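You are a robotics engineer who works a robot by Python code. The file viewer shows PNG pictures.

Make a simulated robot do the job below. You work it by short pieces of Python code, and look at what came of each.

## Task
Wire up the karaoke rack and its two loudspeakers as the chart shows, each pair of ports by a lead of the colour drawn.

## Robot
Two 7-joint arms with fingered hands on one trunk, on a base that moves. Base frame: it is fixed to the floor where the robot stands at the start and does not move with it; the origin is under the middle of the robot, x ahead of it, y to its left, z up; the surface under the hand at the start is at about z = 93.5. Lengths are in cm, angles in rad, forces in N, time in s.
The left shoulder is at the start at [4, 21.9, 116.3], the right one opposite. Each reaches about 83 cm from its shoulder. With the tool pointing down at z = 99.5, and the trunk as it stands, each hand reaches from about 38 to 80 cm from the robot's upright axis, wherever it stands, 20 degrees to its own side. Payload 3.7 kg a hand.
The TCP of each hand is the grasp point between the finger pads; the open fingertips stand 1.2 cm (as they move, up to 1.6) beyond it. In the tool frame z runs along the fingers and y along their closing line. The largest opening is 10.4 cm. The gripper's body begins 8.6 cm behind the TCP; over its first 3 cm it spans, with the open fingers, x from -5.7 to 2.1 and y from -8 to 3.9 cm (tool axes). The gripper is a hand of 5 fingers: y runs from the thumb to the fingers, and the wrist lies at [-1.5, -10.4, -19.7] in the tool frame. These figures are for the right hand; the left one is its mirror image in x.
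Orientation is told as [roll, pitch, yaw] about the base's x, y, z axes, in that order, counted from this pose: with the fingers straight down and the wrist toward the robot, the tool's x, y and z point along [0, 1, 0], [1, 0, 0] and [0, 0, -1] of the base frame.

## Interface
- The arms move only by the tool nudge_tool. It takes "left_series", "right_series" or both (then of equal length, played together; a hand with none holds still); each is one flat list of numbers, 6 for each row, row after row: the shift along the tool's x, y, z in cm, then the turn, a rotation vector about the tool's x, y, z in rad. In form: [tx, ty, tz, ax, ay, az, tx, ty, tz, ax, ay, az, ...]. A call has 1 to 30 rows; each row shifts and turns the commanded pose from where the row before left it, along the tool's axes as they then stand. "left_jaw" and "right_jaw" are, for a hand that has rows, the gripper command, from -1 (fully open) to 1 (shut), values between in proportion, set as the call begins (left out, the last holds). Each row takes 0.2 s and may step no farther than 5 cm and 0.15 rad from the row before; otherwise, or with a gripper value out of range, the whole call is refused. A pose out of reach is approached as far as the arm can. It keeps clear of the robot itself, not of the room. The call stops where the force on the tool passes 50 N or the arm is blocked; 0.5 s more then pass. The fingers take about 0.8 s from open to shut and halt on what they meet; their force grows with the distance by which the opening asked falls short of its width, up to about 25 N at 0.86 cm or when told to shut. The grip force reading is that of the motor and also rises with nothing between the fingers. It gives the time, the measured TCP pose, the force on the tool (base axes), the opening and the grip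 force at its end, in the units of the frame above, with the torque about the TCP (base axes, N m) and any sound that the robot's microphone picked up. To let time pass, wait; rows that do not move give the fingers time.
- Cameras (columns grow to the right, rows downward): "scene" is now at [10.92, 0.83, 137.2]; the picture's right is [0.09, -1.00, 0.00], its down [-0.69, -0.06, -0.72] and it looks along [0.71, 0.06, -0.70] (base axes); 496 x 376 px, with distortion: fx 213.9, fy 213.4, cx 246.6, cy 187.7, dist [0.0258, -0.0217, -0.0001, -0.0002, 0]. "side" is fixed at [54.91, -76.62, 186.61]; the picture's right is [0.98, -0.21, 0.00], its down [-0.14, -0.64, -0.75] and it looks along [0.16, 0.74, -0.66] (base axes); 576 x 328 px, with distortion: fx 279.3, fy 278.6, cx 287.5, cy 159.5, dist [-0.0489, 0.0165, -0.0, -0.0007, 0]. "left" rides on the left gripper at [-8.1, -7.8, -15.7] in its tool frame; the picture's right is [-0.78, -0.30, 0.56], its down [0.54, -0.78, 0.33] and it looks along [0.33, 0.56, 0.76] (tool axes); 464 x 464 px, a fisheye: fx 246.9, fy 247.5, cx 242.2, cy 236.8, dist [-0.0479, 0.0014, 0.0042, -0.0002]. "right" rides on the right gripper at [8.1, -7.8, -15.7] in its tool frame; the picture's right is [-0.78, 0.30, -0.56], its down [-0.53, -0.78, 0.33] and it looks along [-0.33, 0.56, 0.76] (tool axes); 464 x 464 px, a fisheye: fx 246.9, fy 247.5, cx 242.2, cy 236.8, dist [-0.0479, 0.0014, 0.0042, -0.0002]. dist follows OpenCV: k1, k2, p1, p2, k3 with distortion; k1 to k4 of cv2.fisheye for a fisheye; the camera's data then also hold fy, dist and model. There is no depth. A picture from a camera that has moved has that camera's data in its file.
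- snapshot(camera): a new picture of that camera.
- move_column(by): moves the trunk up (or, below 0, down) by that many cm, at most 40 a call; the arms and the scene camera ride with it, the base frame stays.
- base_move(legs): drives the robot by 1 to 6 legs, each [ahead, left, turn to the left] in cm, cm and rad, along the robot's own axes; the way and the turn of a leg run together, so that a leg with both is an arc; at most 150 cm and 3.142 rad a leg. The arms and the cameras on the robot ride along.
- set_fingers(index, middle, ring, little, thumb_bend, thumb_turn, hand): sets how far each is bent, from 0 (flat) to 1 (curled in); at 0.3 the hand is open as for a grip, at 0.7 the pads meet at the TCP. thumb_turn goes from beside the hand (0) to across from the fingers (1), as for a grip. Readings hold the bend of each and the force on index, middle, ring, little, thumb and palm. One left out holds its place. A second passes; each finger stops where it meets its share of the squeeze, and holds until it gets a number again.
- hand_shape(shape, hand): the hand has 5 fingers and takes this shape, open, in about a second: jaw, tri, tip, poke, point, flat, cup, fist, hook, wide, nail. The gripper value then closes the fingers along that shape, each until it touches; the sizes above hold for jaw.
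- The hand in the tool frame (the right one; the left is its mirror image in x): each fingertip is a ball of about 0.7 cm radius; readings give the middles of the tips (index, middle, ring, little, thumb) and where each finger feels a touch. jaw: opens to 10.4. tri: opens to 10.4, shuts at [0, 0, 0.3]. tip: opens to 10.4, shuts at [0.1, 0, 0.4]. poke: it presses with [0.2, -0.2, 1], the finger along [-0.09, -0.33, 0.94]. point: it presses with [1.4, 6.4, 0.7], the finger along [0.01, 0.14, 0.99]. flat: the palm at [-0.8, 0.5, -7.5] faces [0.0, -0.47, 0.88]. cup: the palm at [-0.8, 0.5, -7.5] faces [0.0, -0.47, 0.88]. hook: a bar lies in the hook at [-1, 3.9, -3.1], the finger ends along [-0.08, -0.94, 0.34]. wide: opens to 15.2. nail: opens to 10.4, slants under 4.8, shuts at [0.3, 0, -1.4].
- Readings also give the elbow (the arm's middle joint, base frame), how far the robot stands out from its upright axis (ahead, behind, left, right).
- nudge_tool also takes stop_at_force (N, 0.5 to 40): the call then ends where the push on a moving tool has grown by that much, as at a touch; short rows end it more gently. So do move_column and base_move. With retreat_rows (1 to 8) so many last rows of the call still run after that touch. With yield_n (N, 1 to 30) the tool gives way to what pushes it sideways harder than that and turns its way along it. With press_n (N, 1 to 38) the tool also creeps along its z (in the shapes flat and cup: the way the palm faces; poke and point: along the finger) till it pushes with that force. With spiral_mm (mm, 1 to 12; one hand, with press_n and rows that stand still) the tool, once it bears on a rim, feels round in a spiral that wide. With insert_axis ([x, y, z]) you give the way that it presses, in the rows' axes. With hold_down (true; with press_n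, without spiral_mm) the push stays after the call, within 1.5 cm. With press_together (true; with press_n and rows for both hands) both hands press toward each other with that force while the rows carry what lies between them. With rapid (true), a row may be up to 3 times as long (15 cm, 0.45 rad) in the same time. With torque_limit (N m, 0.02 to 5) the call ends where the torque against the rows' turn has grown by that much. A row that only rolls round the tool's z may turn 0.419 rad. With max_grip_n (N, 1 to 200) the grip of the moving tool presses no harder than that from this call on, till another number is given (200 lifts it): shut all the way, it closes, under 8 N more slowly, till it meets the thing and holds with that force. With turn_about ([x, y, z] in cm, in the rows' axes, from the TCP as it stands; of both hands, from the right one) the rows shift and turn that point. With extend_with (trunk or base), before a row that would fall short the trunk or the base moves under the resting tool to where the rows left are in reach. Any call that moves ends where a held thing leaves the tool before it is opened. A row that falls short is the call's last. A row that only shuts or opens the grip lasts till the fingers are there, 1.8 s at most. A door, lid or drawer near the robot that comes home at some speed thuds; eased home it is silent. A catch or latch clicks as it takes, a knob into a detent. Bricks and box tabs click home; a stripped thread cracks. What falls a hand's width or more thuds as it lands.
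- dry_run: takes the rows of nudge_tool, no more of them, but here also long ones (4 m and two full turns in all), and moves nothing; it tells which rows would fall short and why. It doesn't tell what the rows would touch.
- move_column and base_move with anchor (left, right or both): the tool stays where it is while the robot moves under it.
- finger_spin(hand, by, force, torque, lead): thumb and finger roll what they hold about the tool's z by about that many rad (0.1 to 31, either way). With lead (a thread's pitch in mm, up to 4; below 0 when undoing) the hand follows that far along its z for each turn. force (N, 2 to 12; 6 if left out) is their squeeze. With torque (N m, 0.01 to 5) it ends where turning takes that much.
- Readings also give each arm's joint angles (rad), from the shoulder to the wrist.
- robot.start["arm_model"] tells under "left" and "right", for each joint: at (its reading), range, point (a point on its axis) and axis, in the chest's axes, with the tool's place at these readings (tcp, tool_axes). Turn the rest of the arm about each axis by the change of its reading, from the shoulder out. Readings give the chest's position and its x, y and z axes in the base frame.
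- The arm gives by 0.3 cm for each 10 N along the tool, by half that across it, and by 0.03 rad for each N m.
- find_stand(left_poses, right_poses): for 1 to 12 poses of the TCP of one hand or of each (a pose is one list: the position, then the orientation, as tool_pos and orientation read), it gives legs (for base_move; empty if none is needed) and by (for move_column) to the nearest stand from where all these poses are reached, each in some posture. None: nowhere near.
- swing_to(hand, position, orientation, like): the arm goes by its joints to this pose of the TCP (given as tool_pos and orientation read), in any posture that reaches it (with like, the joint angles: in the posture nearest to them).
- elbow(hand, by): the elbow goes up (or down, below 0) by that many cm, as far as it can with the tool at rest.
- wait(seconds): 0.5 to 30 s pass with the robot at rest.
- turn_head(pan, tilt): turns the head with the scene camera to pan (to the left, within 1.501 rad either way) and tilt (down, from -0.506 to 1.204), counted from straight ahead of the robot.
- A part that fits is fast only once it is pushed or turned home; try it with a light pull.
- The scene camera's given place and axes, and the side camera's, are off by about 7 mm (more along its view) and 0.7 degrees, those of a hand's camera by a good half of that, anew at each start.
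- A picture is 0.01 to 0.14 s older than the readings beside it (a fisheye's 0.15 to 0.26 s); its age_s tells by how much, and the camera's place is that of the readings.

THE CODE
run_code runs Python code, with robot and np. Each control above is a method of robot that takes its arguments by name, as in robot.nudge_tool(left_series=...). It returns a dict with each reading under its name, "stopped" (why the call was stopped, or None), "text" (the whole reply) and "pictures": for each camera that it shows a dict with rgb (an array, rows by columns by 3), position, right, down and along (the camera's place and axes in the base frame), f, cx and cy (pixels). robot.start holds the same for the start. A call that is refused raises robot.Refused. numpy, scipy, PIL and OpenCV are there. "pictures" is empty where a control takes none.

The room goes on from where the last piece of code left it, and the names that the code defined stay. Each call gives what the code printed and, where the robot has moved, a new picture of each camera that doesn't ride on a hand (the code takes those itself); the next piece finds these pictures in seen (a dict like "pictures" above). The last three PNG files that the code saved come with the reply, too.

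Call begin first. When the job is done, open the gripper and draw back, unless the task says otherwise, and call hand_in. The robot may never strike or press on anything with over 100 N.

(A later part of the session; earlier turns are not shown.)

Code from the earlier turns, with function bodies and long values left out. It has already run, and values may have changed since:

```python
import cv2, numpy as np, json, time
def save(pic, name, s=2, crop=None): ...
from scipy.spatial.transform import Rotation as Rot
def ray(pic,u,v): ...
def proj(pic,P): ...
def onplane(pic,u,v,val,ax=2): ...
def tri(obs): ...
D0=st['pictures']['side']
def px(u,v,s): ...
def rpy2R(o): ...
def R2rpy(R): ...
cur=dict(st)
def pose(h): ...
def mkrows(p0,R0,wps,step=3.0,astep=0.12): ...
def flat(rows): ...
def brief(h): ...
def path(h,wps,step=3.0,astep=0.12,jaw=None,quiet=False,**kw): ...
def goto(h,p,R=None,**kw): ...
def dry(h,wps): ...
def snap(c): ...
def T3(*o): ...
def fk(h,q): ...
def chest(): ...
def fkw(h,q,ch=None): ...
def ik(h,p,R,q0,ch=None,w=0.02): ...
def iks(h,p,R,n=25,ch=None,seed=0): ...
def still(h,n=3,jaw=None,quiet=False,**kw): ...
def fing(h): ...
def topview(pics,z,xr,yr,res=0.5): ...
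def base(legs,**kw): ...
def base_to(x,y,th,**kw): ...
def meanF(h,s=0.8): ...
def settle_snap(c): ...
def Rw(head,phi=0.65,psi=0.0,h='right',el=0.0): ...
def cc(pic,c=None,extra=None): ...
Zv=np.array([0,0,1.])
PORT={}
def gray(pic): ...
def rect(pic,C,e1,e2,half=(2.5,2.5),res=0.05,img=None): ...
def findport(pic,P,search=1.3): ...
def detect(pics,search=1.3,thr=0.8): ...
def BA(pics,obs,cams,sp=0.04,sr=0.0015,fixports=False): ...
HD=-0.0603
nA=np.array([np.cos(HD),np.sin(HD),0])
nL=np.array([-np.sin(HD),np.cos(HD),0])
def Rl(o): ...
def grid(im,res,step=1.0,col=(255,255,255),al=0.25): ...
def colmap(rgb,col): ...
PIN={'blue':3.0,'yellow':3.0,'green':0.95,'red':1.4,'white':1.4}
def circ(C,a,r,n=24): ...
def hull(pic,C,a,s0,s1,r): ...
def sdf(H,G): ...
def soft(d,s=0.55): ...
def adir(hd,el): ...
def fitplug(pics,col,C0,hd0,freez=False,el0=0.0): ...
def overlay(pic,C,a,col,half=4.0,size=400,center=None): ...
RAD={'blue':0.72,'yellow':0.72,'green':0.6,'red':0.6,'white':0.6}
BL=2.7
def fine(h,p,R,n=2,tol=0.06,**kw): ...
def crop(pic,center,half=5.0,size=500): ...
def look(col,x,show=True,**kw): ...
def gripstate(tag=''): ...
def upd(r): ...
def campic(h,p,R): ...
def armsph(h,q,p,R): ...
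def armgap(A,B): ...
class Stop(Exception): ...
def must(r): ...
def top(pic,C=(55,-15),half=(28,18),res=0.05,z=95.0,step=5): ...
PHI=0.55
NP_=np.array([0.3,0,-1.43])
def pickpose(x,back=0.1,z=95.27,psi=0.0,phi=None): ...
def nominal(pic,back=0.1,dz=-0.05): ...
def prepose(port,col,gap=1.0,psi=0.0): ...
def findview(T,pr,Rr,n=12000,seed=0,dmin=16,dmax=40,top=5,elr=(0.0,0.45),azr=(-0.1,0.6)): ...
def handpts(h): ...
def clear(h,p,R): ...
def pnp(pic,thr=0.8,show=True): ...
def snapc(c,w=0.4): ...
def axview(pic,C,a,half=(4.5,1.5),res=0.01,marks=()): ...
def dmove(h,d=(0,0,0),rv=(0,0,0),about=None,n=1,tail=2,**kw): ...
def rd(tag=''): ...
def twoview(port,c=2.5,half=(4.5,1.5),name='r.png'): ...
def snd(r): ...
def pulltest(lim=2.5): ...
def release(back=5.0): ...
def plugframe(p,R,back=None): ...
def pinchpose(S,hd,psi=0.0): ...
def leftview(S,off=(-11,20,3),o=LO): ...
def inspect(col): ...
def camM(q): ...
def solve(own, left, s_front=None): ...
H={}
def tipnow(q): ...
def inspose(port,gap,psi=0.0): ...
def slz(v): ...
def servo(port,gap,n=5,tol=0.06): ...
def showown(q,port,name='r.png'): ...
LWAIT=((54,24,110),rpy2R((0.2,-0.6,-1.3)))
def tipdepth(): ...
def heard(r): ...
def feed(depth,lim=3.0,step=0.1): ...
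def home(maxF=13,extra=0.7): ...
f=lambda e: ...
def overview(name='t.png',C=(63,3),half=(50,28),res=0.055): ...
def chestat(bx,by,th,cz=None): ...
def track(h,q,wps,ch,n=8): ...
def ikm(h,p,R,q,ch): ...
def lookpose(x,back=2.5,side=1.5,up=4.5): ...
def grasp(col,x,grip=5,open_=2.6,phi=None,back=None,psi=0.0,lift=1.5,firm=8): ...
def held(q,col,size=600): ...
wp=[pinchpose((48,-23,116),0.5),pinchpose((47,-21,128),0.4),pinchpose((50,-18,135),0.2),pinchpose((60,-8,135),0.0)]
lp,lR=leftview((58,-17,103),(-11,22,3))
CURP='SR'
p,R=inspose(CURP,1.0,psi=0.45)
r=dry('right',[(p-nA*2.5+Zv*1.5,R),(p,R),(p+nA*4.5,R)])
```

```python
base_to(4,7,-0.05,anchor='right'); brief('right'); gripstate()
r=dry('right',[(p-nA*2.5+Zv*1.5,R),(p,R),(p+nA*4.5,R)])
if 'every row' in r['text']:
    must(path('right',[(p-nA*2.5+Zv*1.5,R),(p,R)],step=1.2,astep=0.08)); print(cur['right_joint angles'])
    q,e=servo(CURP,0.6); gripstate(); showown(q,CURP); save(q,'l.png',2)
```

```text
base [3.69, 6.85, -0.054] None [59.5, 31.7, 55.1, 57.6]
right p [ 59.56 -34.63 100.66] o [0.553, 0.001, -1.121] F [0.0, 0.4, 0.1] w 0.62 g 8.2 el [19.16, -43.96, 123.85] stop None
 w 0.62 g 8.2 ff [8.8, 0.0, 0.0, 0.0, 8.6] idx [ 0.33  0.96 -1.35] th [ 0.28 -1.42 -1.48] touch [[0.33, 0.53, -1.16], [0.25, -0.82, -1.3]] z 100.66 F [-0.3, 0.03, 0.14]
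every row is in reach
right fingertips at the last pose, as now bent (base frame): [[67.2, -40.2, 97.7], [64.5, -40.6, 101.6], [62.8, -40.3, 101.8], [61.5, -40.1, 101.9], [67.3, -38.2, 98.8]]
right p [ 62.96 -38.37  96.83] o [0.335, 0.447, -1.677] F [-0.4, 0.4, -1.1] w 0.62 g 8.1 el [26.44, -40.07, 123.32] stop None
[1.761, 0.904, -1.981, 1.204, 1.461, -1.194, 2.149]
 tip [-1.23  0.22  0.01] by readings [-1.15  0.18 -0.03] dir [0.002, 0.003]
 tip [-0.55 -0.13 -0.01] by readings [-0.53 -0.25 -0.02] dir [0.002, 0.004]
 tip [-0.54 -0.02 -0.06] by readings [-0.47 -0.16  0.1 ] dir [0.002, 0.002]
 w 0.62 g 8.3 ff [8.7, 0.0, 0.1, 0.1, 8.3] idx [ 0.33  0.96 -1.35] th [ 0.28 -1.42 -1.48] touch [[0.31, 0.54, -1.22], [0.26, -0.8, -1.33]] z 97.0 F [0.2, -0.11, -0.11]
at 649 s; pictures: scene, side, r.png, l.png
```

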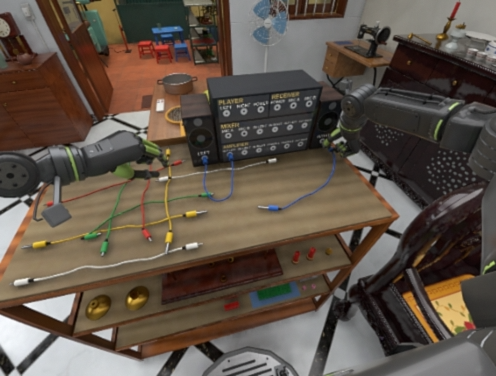

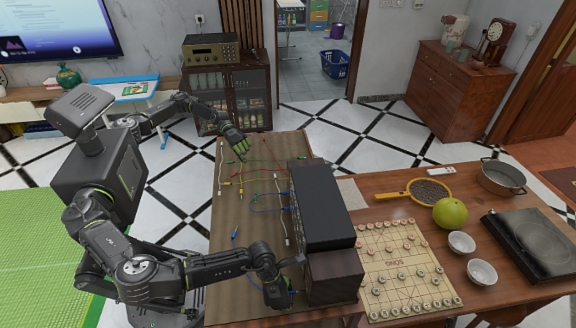

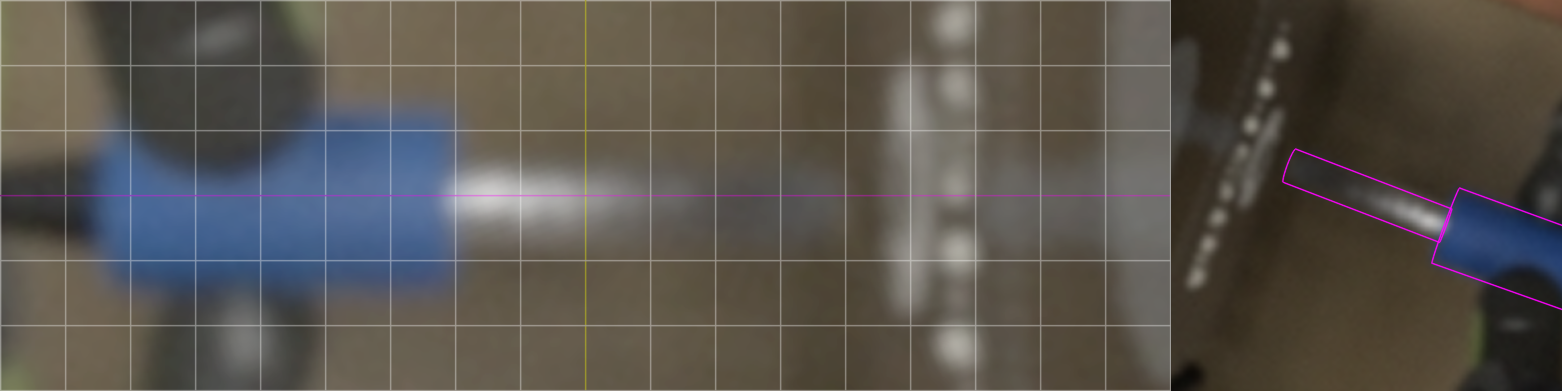

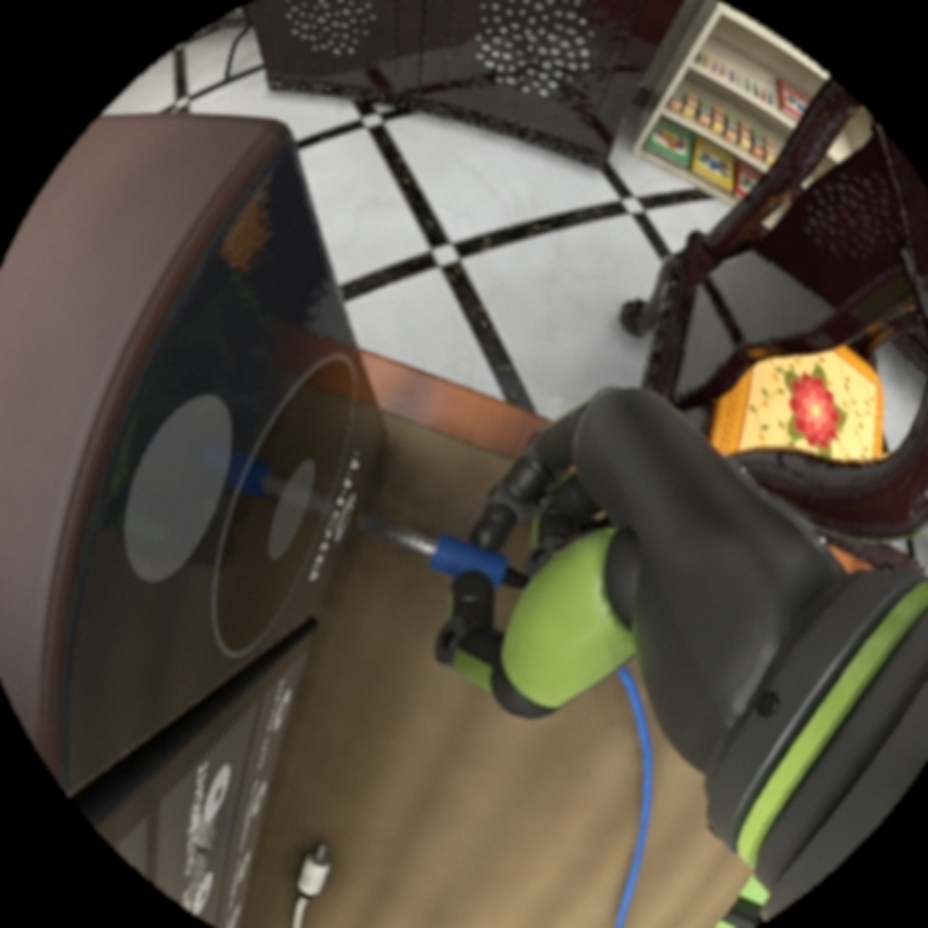

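```python
dmove('right',d=0.1*nL-0.03*Zv)
r=feed(1.2); gripstate()
q=cc(snap('right')); showown(q,CURP)
```

```text
feed [ 1.08 -0.03  0.06] F [-1.41 -0.07 -0.69] 
 w 0.62 g 8.1 ff [9.0, 0.0, 0.1, 0.1, 8.3] idx [ 0.33  0.96 -1.35] th [ 0.28 -1.42 -1.48] touch [[0.34, 0.45, -1.14], [0.31, -0.88, -1.34]] z 96.95 F [-1.41, 0.01, -0.69]
at 654 s; pictures: scene, side, r.png
```

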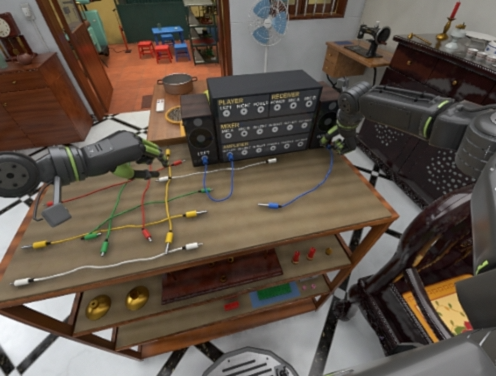

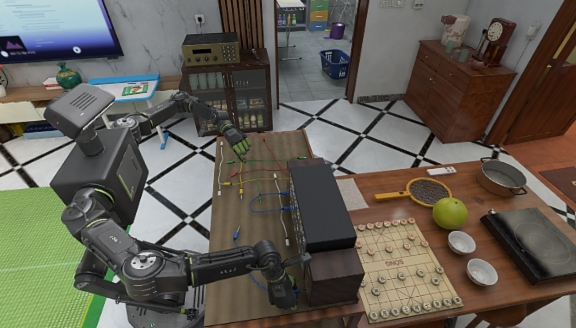

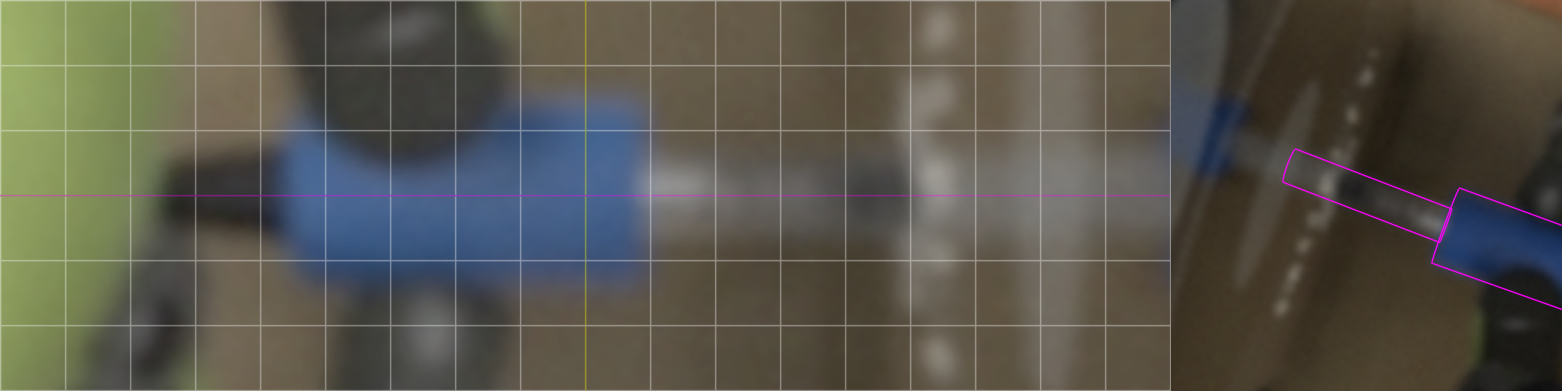

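```python
def finish(regrip=True,shift=(0,0,0),grip=10,pre=None):
    col=H['col']
    if pre is not None: feed(pre,lim=4)
    if regrip:
        still('right',3,jaw=1-(2*RAD[col]+0.15)/5.2,quiet=True)
        if np.linalg.norm(shift)>0:
            p,R=pose('right'); dmove('right',d=shift); H['tipT']=H['tipT']-R.T@np.array(shift)
        still('right',5,jaw=1,max_grip_n=grip,quiet=True); gripstate('regrip')
    else:
        still('right',3,jaw=1,max_grip_n=grip,quiet=True); gripstate('firm')
    ok=home(maxF=15,extra=0.9)
    if ok:
        pulltest(); dmove('right',d=0.15*nA); release()
    q=snapc('right'); save(np.hstack([axview(q,PORT[CURP]-nA*2.0,nA)[0],cv2.resize(q['rgb'],(301,301))]),'r.png',1.5)
    return ok
p,R=pose('right'); _,ax,lf,up=plugframe(p,R); u=up-nA*(up@nA)
print(finish(shift=-0.25*u/np.linalg.norm(u),pre=1.5))
```

```text
feed [ 1.26 -0.13 -0.07] F [-4.53  0.44 -0.14] 
regrip w 0.81 g 10.5 ff [8.8, 0.0, 0.0, 0.0, 9.5] idx [ 0.32  0.97 -1.4 ] th [ 0.33 -1.37 -1.47] touch [[0.11, 0.48, -1.06], [0.33, -0.75, -1.02]] z 96.7 F [-0.09, 0.56, 0.48]
   [ 1.66 -0.16 -0.03] F [-5.98  1.46  1.03] w 0.81 g 10.1
   [ 2.17 -0.3   0.03] F [-4.78  0.73  1.53] w 0.82 g 9.5
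   [ 2.28 -0.21  0.08] F [-6.47  0.91  0.86] w 0.82 g 9.8
   [ 2.42 -0.24  0.04] F [-7.62  1.65  0.06] w 0.81 g 9.5
   [ 2.65 -0.28  0.08] F [-8.4   0.8   0.91] w 0.82 g 9.8
   [ 2.84 -0.18  0.13] F [-8.94  0.75  0.53] w 0.82 g 9.6
   [ 2.96 -0.15  0.02] F [-8.44  0.61  0.15] w 0.82 g 10.0
   [ 3.22 -0.35 -0.06] F [-8.36  1.03  0.8 ] w 0.83 g 9.9
   [ 3.33 -0.19 -0.11] F [-9.26  0.83  0.74] w 0.83 g 9.2
   [ 3.51 -0.18 -0.02] F [-9.19  0.81  0.24] w 0.81 g 10.1
   [ 3.82 -0.21  0.1 ] F [-7.42  0.78  0.38] w 0.84 g 9.9
   [ 3.93 -0.19  0.02] F [-7.91  0.2   1.33] w 0.84 g 9.9
no snap None
no ports
False
at 675 s; pictures: scene, side, r.png
```

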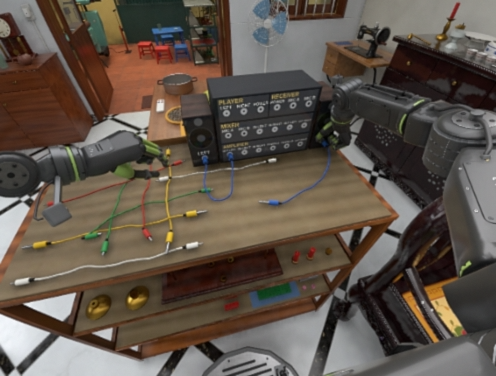

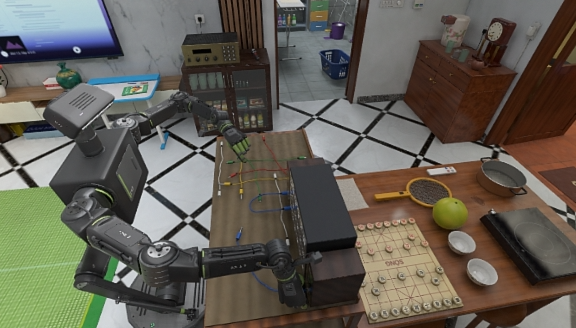

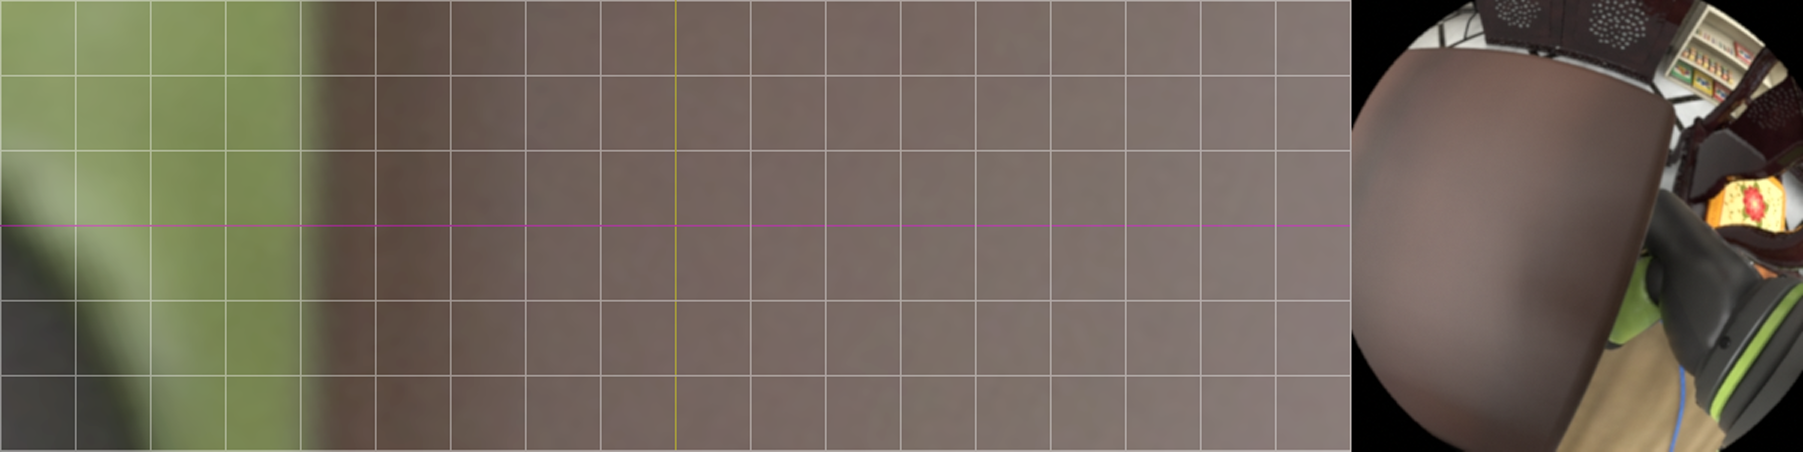

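```python
gripstate(); p_end,R_end=pose('right')
still('right',3,jaw=0.55,quiet=True); gripstate('open')
r=dmove('right',d=-4.0*nA+0.3*Zv,n=8,tail=1,stop_at_force=5); print(r['stopped'])
q=snapc('right'); save(np.hstack([axview(q,PORT[CURP]-nA*2.0,nA)[0],cv2.resize(q['rgb'],(301,301))]),'r.png',1.5)
```

```text
w 0.84 g 10.1 ff [8.7, 0.1, 0.1, 0.0, 9.3] idx [ 0.48  1.06 -1.42] th [ 0.29 -1.42 -1.51] touch [[0.2, 0.5, -1.01], [0.25, -0.77, -1.31]] z 96.68 F [-7.94, 1.05, 1.56]
open w 2.38 g 0.1 ff [0.1, 0.0, 0.0, 0.1, 0.0] idx [ 0.19  1.91 -1.36] th [ 0.24 -2.03 -1.48] touch [] z 96.62 F [-0.44, 0.18, 0.34]
None
no ports
at 680 s; pictures: scene, side, r.png
```

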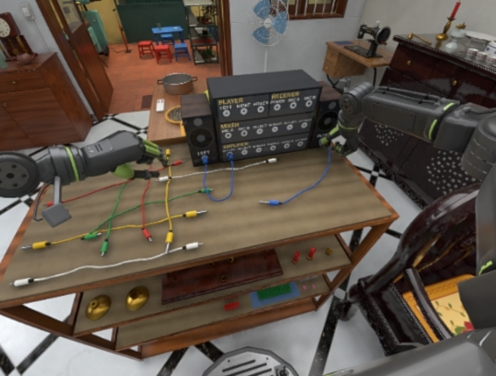

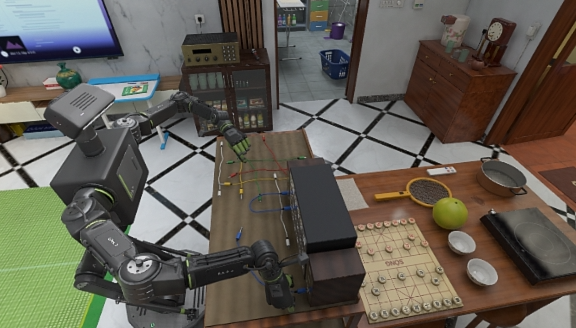

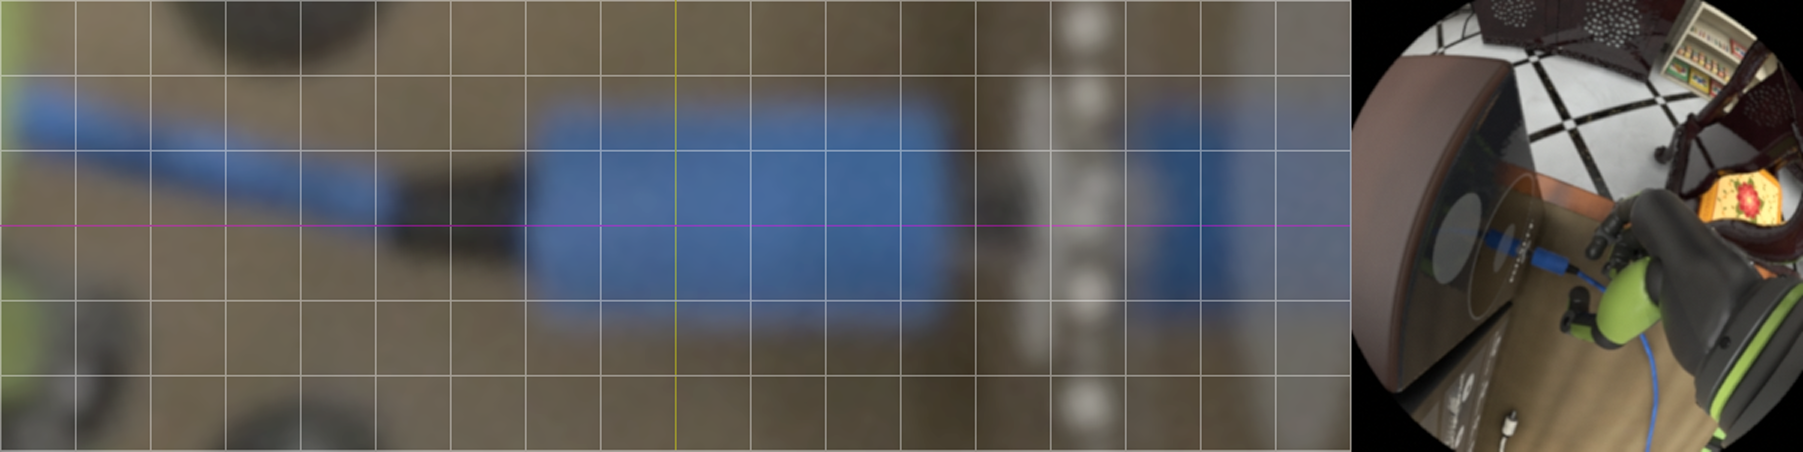

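```python
goto('right',*pinchpose((57,-30,112),0.3),step=2)
d=snap('side'); a=snapc('right')
save(np.hstack([D0['rgb'][230:320,280:380],d['rgb'][230:320,280:380]]),'s.png',9)
for n in ('A6','T6','SR'):
    f=findport(a,PORT[n],1.0); print(n,f and (slz(f[2]-PORT[n]),round(f[1],2)))
save(a,'r.png',2)
```

```text
right p [ 57.59 -29.78 110.78] o [0.546, -0.003, -1.274] F [1.0, -0.5, -0.4] w 2.38 g 0.0 el [21.19, -42.2, 127.89] stop None
A6 (array([ 0.  ,  0.01, -0.  ]), 0.83)
T6 (array([0.  , 0.  , 0.01]), 0.89)
SR (array([-0.  ,  0.16,  0.34]), 0.74)
at 683 s; pictures: scene, side, s.png, r.png
```

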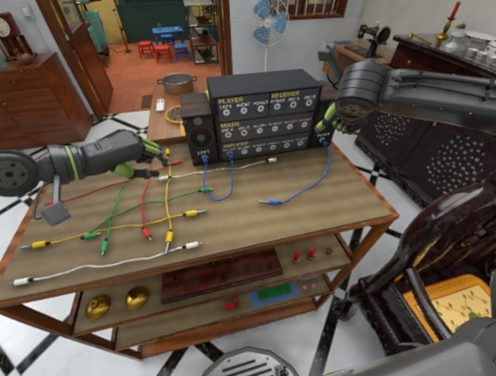

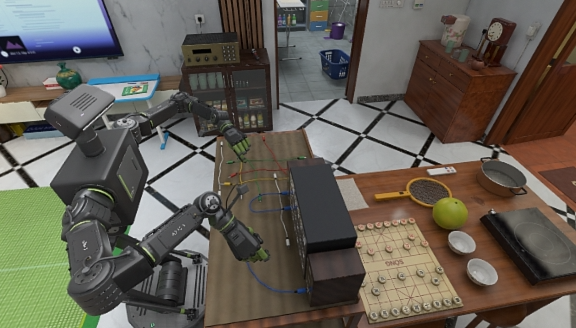

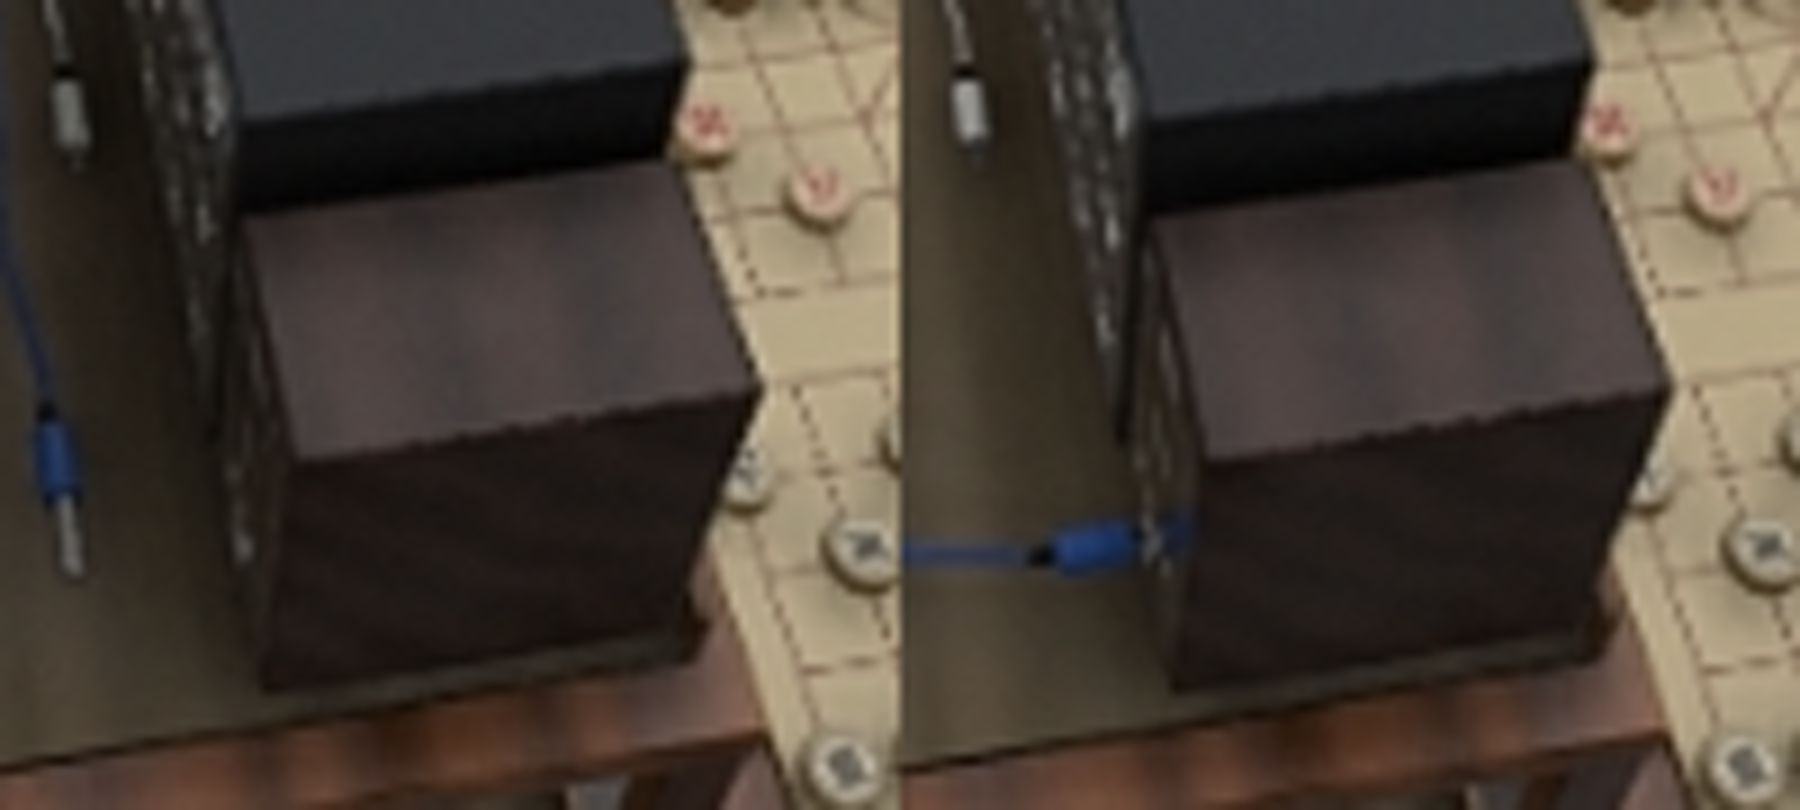

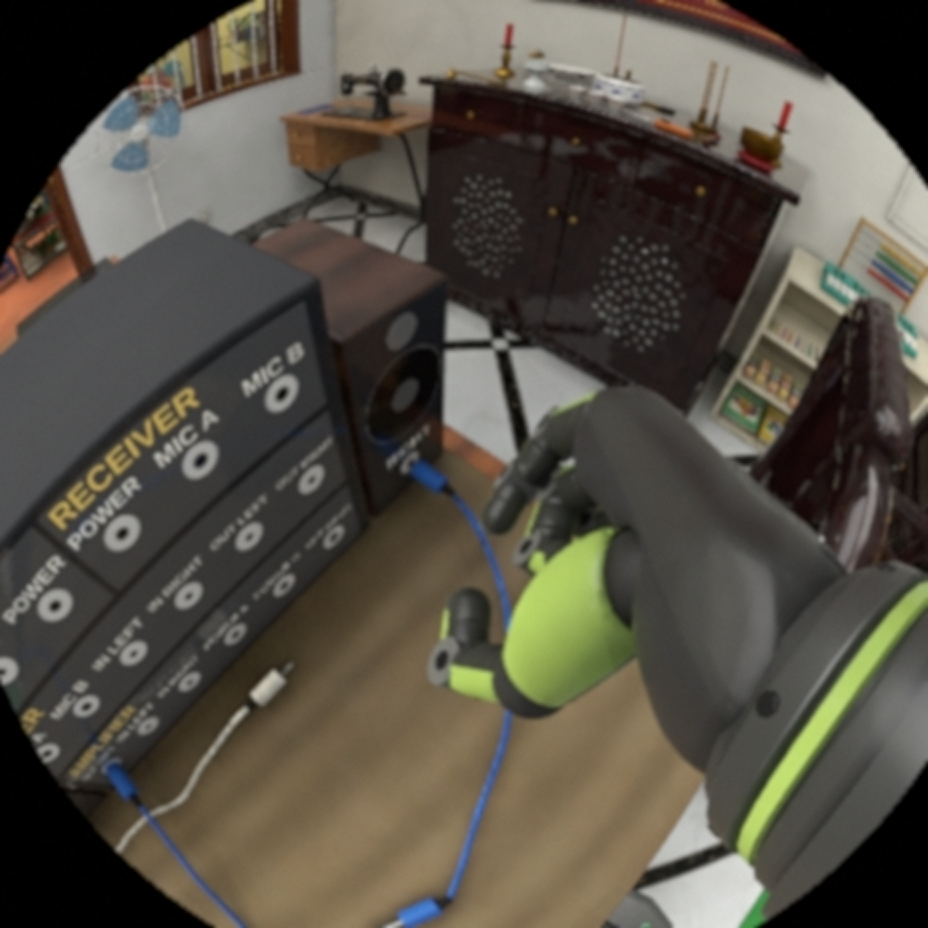

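```python
PORT['SR']=PORT['SR']+0.43*nA+0.06*nL
def regrab(port,col,front,psi=0.0,grip=17,back=0.45,lat=-0.25):
    # front: s of the body's front face (below 0: still out)
    R=Rw(HD,PHI,psi); lf=-R[:,1]
    pin=PORT[port]+nA*(front-BL/2-back)+lf*lat; p=pin-R@NP_
    H.update(col=col,tipT=R.T@(PORT[port]+nA*(front+PIN[col])-p))
    up=np.cross(nA,lf)
    must(path('right',[(p-nA*3+up*3,R),(p-nA*0.5+up*1.3,R)],step=1.5,jaw=0.5,quiet=True))
    r=goto('right',p,R,step=0.2,stop_at_force=5,quiet=True); fine('right',p,R,n=1,tol=0.1); print('at',slz(pose('right')[0]-p),r['stopped'])
    still('right',6,jaw=1,max_grip_n=6,quiet=True); still('right',3,jaw=1,max_grip_n=grip,quiet=True); gripstate('regrab')
regrab('SR','blue',-0.64,psi=0.4)
ok=home(maxF=18,extra=0.8)
if ok:
    pulltest(); dmove('right',d=0.15*nA); release()
    q=snapc('right'); save(np.hstack([axview(q,PORT[CURP]-nA*2.0,nA)[0],cv2.resize(q['rgb'],(301,301))]),'r.png',1.5)
```

```text
at [ 0.03 -0.06  0.01] None
regrab w 0.68 g 7.8 ff [8.3, 0.0, 0.0, 0.1, 7.9] idx [ 0.39  1.07 -1.28] th [ 0.27 -1.42 -1.46] touch [[0.24, 0.5, -1.08], [0.28, -0.76, -1.27]] z 96.69 F [-0.25, -0.12, 0.64]
   [ 2.52 -0.26  0.17] F [-2.24 -0.96  0.9 ] w 0.67 g 16.7
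   [ 2.53 -0.28  0.15] F [-5.65  0.08  1.66] w 0.66 g 16.7
   [ 2.57 -0.24  0.09] F [-9.65  0.14  0.84] w 0.66 g 17.3
   [ 2.78 -0.17  0.16] F [-10.26   0.23   0.61] w 0.66 g 17.1
   [ 2.96 -0.28  0.21] F [-9.01  0.26  0.65] w 0.66 g 16.9
   SOUND ['heard: snap']
   [ 3.36 -0.16  0.21] F [-8.46  0.12  0.25] w 0.66 g 16.8
pull s,l,z [-1.32  0.2  -1.17] rot [0.4, -0.024, 0.001] F [3.59, 0.28, -0.26] None
open w 2.56 g 0.0 ff [0.0, 0.0, 0.0, 0.1, 0.1] idx [ 0.24  1.92 -1.35] th [ 0.3  -2.11 -1.6 ] touch [] z 96.81 F [0.72, 0.06, -0.09]
at 709 s; pictures: scene, side, r.png
```

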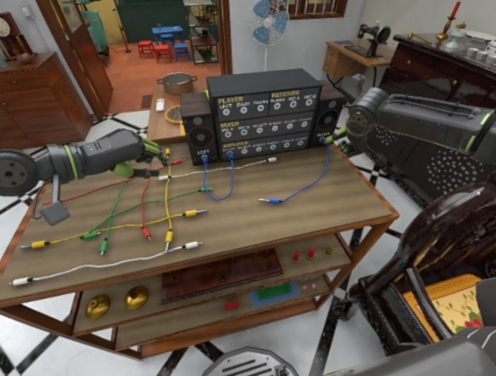

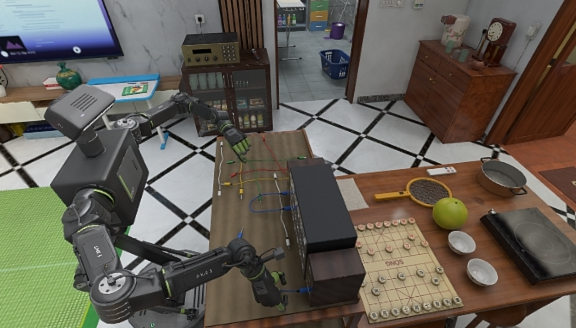

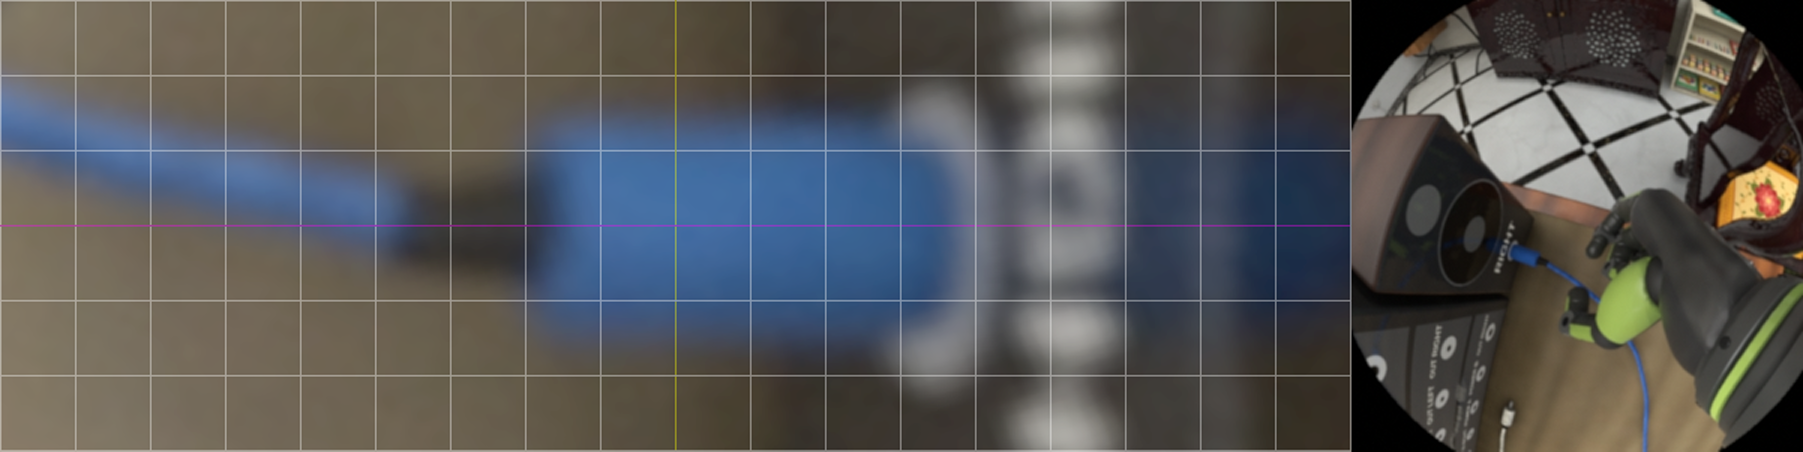

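```python
PORT['SR']=PORT['SR']-0.27*nA
goto('right',*pinchpose((54,-30,108),0.8),step=2.5)
a=snapc('right'); save(top(a,(52,-20),(22,16),0.04),'t.png',1)
```

```text
right p [ 54.47 -29.71 106.47] o [0.555, -0.005, -0.772] F [0.0, 0.1, 0.8] w 2.55 g 0.0 el [13.73, -45.95, 122.52] stop None
at 712 s; pictures: scene, side, t.png
```

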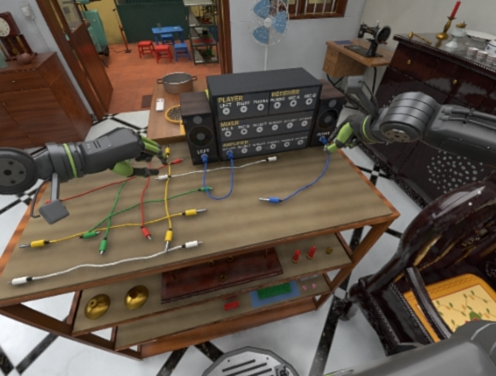

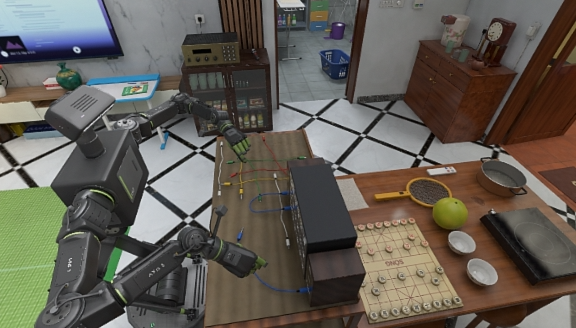

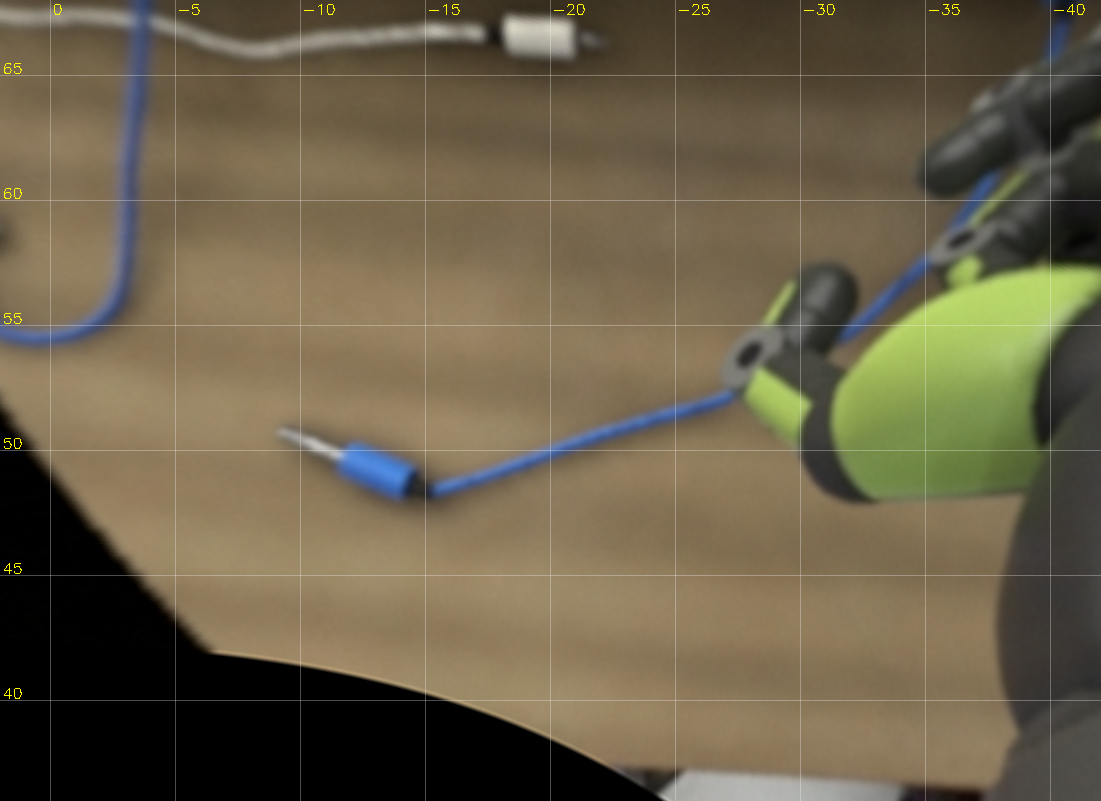

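```python
def station(col,S,hd=0.7,off=(-11,22,3),via=()):
    S=np.array(S,float)
    must(path('right',list(via)+[pinchpose(S,hd)],step=1.2,astep=0.08,quiet=True))
    lp,lR=leftview(S,off)
    r=robot.dry_run(left_series=flat([list(pose('left')[1].T@(lp-pose('left')[0]))+list(Rot.from_matrix(pose('left')[1].T@lR).as_rotvec())]))
    if 'every row' not in r['text']: print(r['text'][:200])
    must(path('left',[(lp+[-4,10,7],lR),(lp,lR)],step=3,quiet=True))
    inspect(col); gripstate('station')
    bx,by,_=cur['robot x, y, heading']
    must(path('left',[(lp+[-3,8,7],lR),((52,max(by+8,S[1]+36),113),rpy2R((0.2,-0.6,-1.3)))],step=3,quiet=True))
x=look('blue',np.array([49.2,-13.1,95.25,1.18,0]))
a1,a2=grasp('blue',x)
station('blue',(55,-20,101))
```

```text
plug [ 49.39 -13.31  95.25   1.17  -0.  ] 0.075
down [-0.22 -0.24  0.26] None
press w 2.49 g 0.0 ff [0.1, 0.1, 0.1, 0.0, 0.0] idx [ 0.18  1.98 -1.36] th [ 0.31 -2.06 -1.49] touch [] z 94.12 F [0.05, -0.07, 1.06]
shut w 0.75 g 5.2 ff [5.9, 0.1, 0.0, 0.0, 5.9] idx [ 0.34  1.06 -1.35] th [ 0.27 -1.37 -1.48] touch [[0.3, 0.46, -1.19], [0.28, -0.81, -1.19]] z 94.1 F [0.39, -0.36, 2.2]
firm w 0.68 g 8.0 ff [8.2, 0.1, 0.1, 0.0, 7.9] idx [ 0.25  1.05 -1.26] th [ 0.27 -1.37 -1.48] touch [[0.18, 0.49, -1.12], [0.33, -0.79, -1.18]] z 94.12 F [0.29, -0.12, 1.71]
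lifted w 0.65 g 8.2 ff [7.3, 0.0, 0.1, 0.1, 7.3] idx [ 0.25  1.05 -1.26] th [ 0.27 -1.37 -1.48] touch [[0.26, 0.47, -1.1], [0.34, -0.8, -1.21]] z 95.44 F [0.0, -0.01, 0.16]
dist 24.5 M [[0.91, -0.42], [-0.12, 0.99]]
station w 0.65 g 7.5 ff [7.5, 0.0, 0.0, 0.0, 7.1] idx [ 0.32  0.89 -1.32] th [ 0.27 -1.37 -1.48] touch [[0.22, 0.6, -1.11], [0.33, -0.8, -1.05]] z 99.69 F [0.46, 0.42, 0.14]
at 734 s; pictures: scene, side, look.png, insp.png
```

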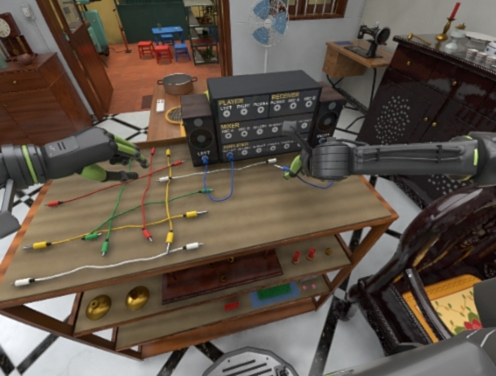

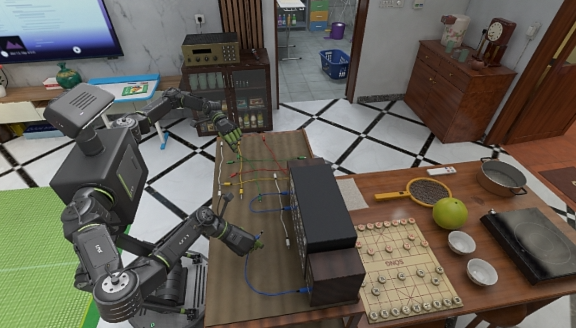

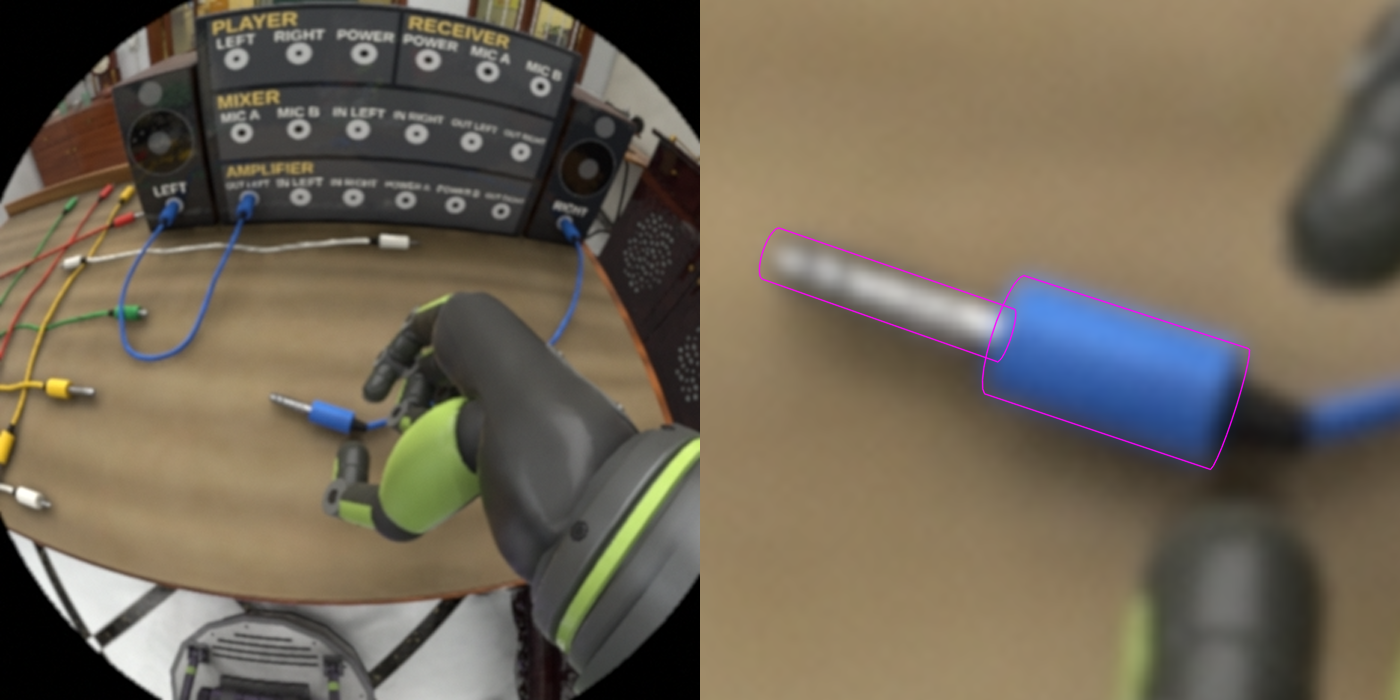

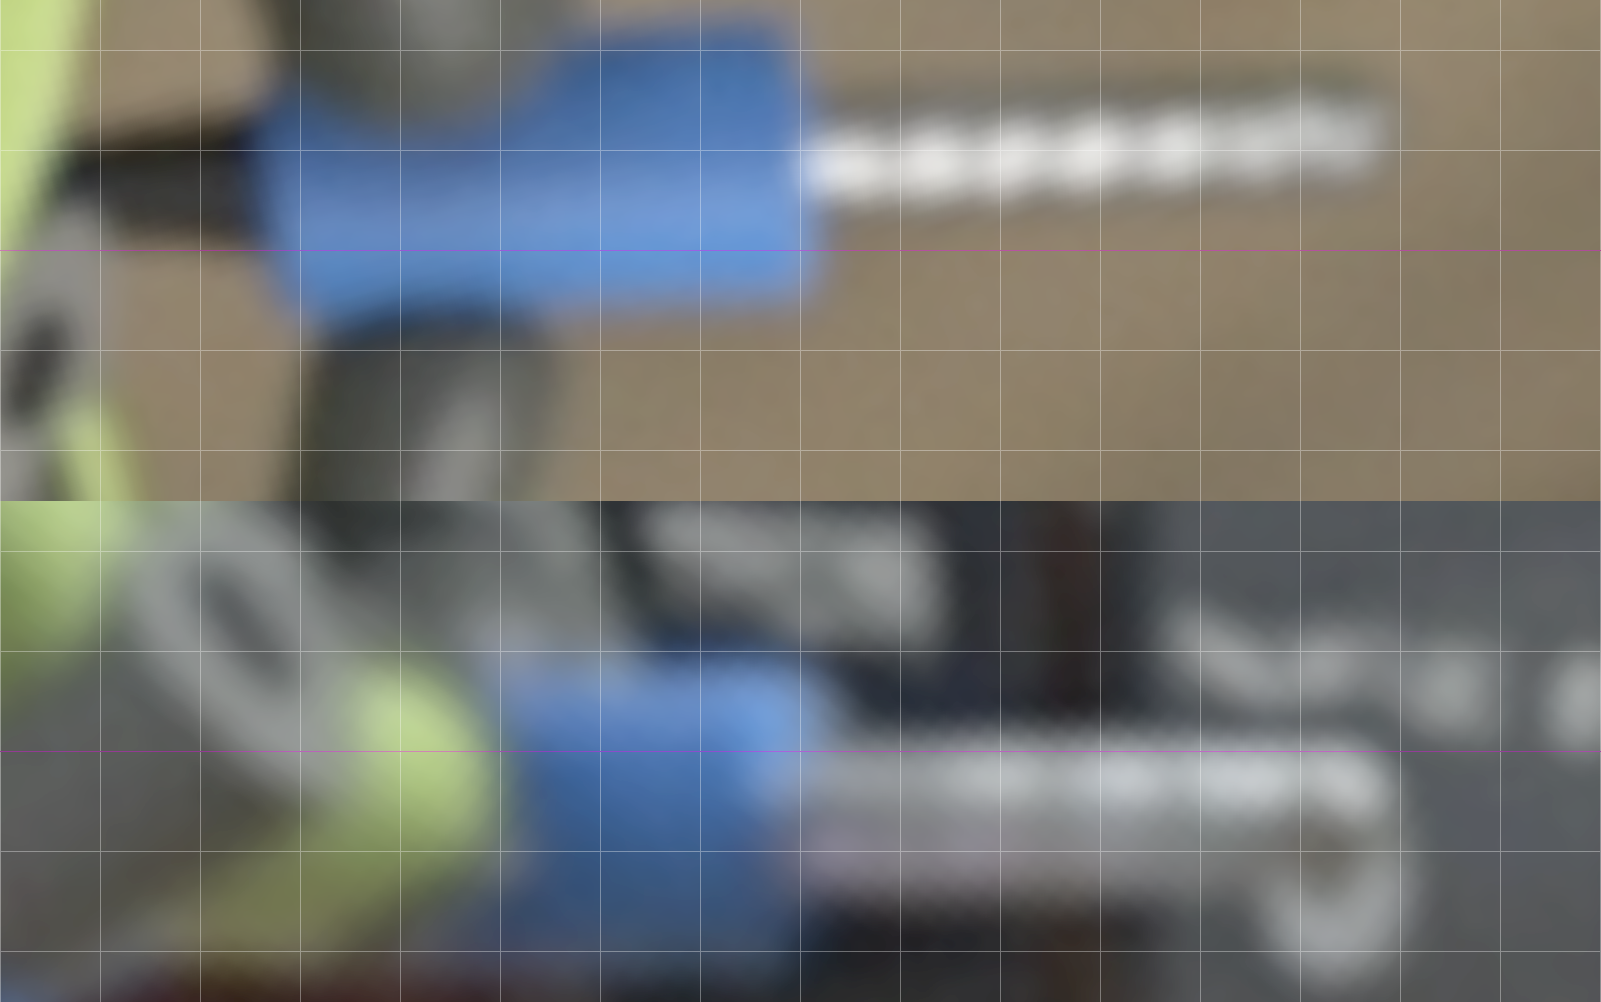

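```python
def align(port,psi=0.0,gap=0.6):
    global CURP
    CURP=port; p,R=inspose(port,1.0,psi); L=PIN[H['col']]; print('clear',clear('right',p+nA*(L+1.0),R))
    pre=(p-nA*2.5+Zv*1.0,R)
    p0,R0=pose('right'); rows=[]
    for a_,b_ in (pre,(p,R),(p+nA*(L+1.8),R)):
        rows.append(list(R0.T@(a_-p0))+list(Rot.from_matrix(R0.T@b_).as_rotvec())); p0,R0=a_,b_
    r=robot.dry_run(right_series=flat(rows))
    if 'every row' not in r['text']: print(r['text']); raise Stop('reach')
    must(path('right',[pre,(p,R)],step=1.2,astep=0.08,quiet=True))
    q,e=servo(port,gap); gripstate(); showown(q,port,'al.png'); return q,e
solve([(535,178),(1385,128)],[(535,818),(1385,814)])
q,e=align('A6')
r=feed(1.2); gripstate()
```

```text
in hand: centre [ 0.19  0.26 -0.3 ] dir [0.997, 0.071, 0.015] tip [ 4.53  0.57 -0.24]
clear (-0.4, 3.0)
 tip [-1.1  -0.28 -0.1 ] by readings [-0.94  0.01 -0.11] dir [0.002, 0.002]
 tip [-0.64 -0.   -0.02] by readings [-0.46  0.15  0.03] dir [-0.0, 0.002]
 w 0.65 g 8.2 ff [7.2, 0.0, 0.0, 0.1, 7.1] idx [ 0.32  0.89 -1.32] th [ 0.27 -1.37 -1.48] touch [[0.3, 0.5, -1.06], [0.35, -0.8, -1.13]] z 96.87 F [-0.1, -0.19, 0.06]
feed [ 1.11  0.23 -0.1 ] F [-0.34 -0.64 -0.01] 
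 w 0.65 g 7.7 ff [7.4, 0.1, 0.0, 0.0, 6.7] idx [ 0.32  0.89 -1.32] th [ 0.27 -1.37 -1.48] touch [[0.18, 0.47, -1.14], [0.17, -0.89, -1.2]] z 96.74 F [-0.38, -0.62, -0.01]
at 744 s; pictures: scene, side, al.png
```

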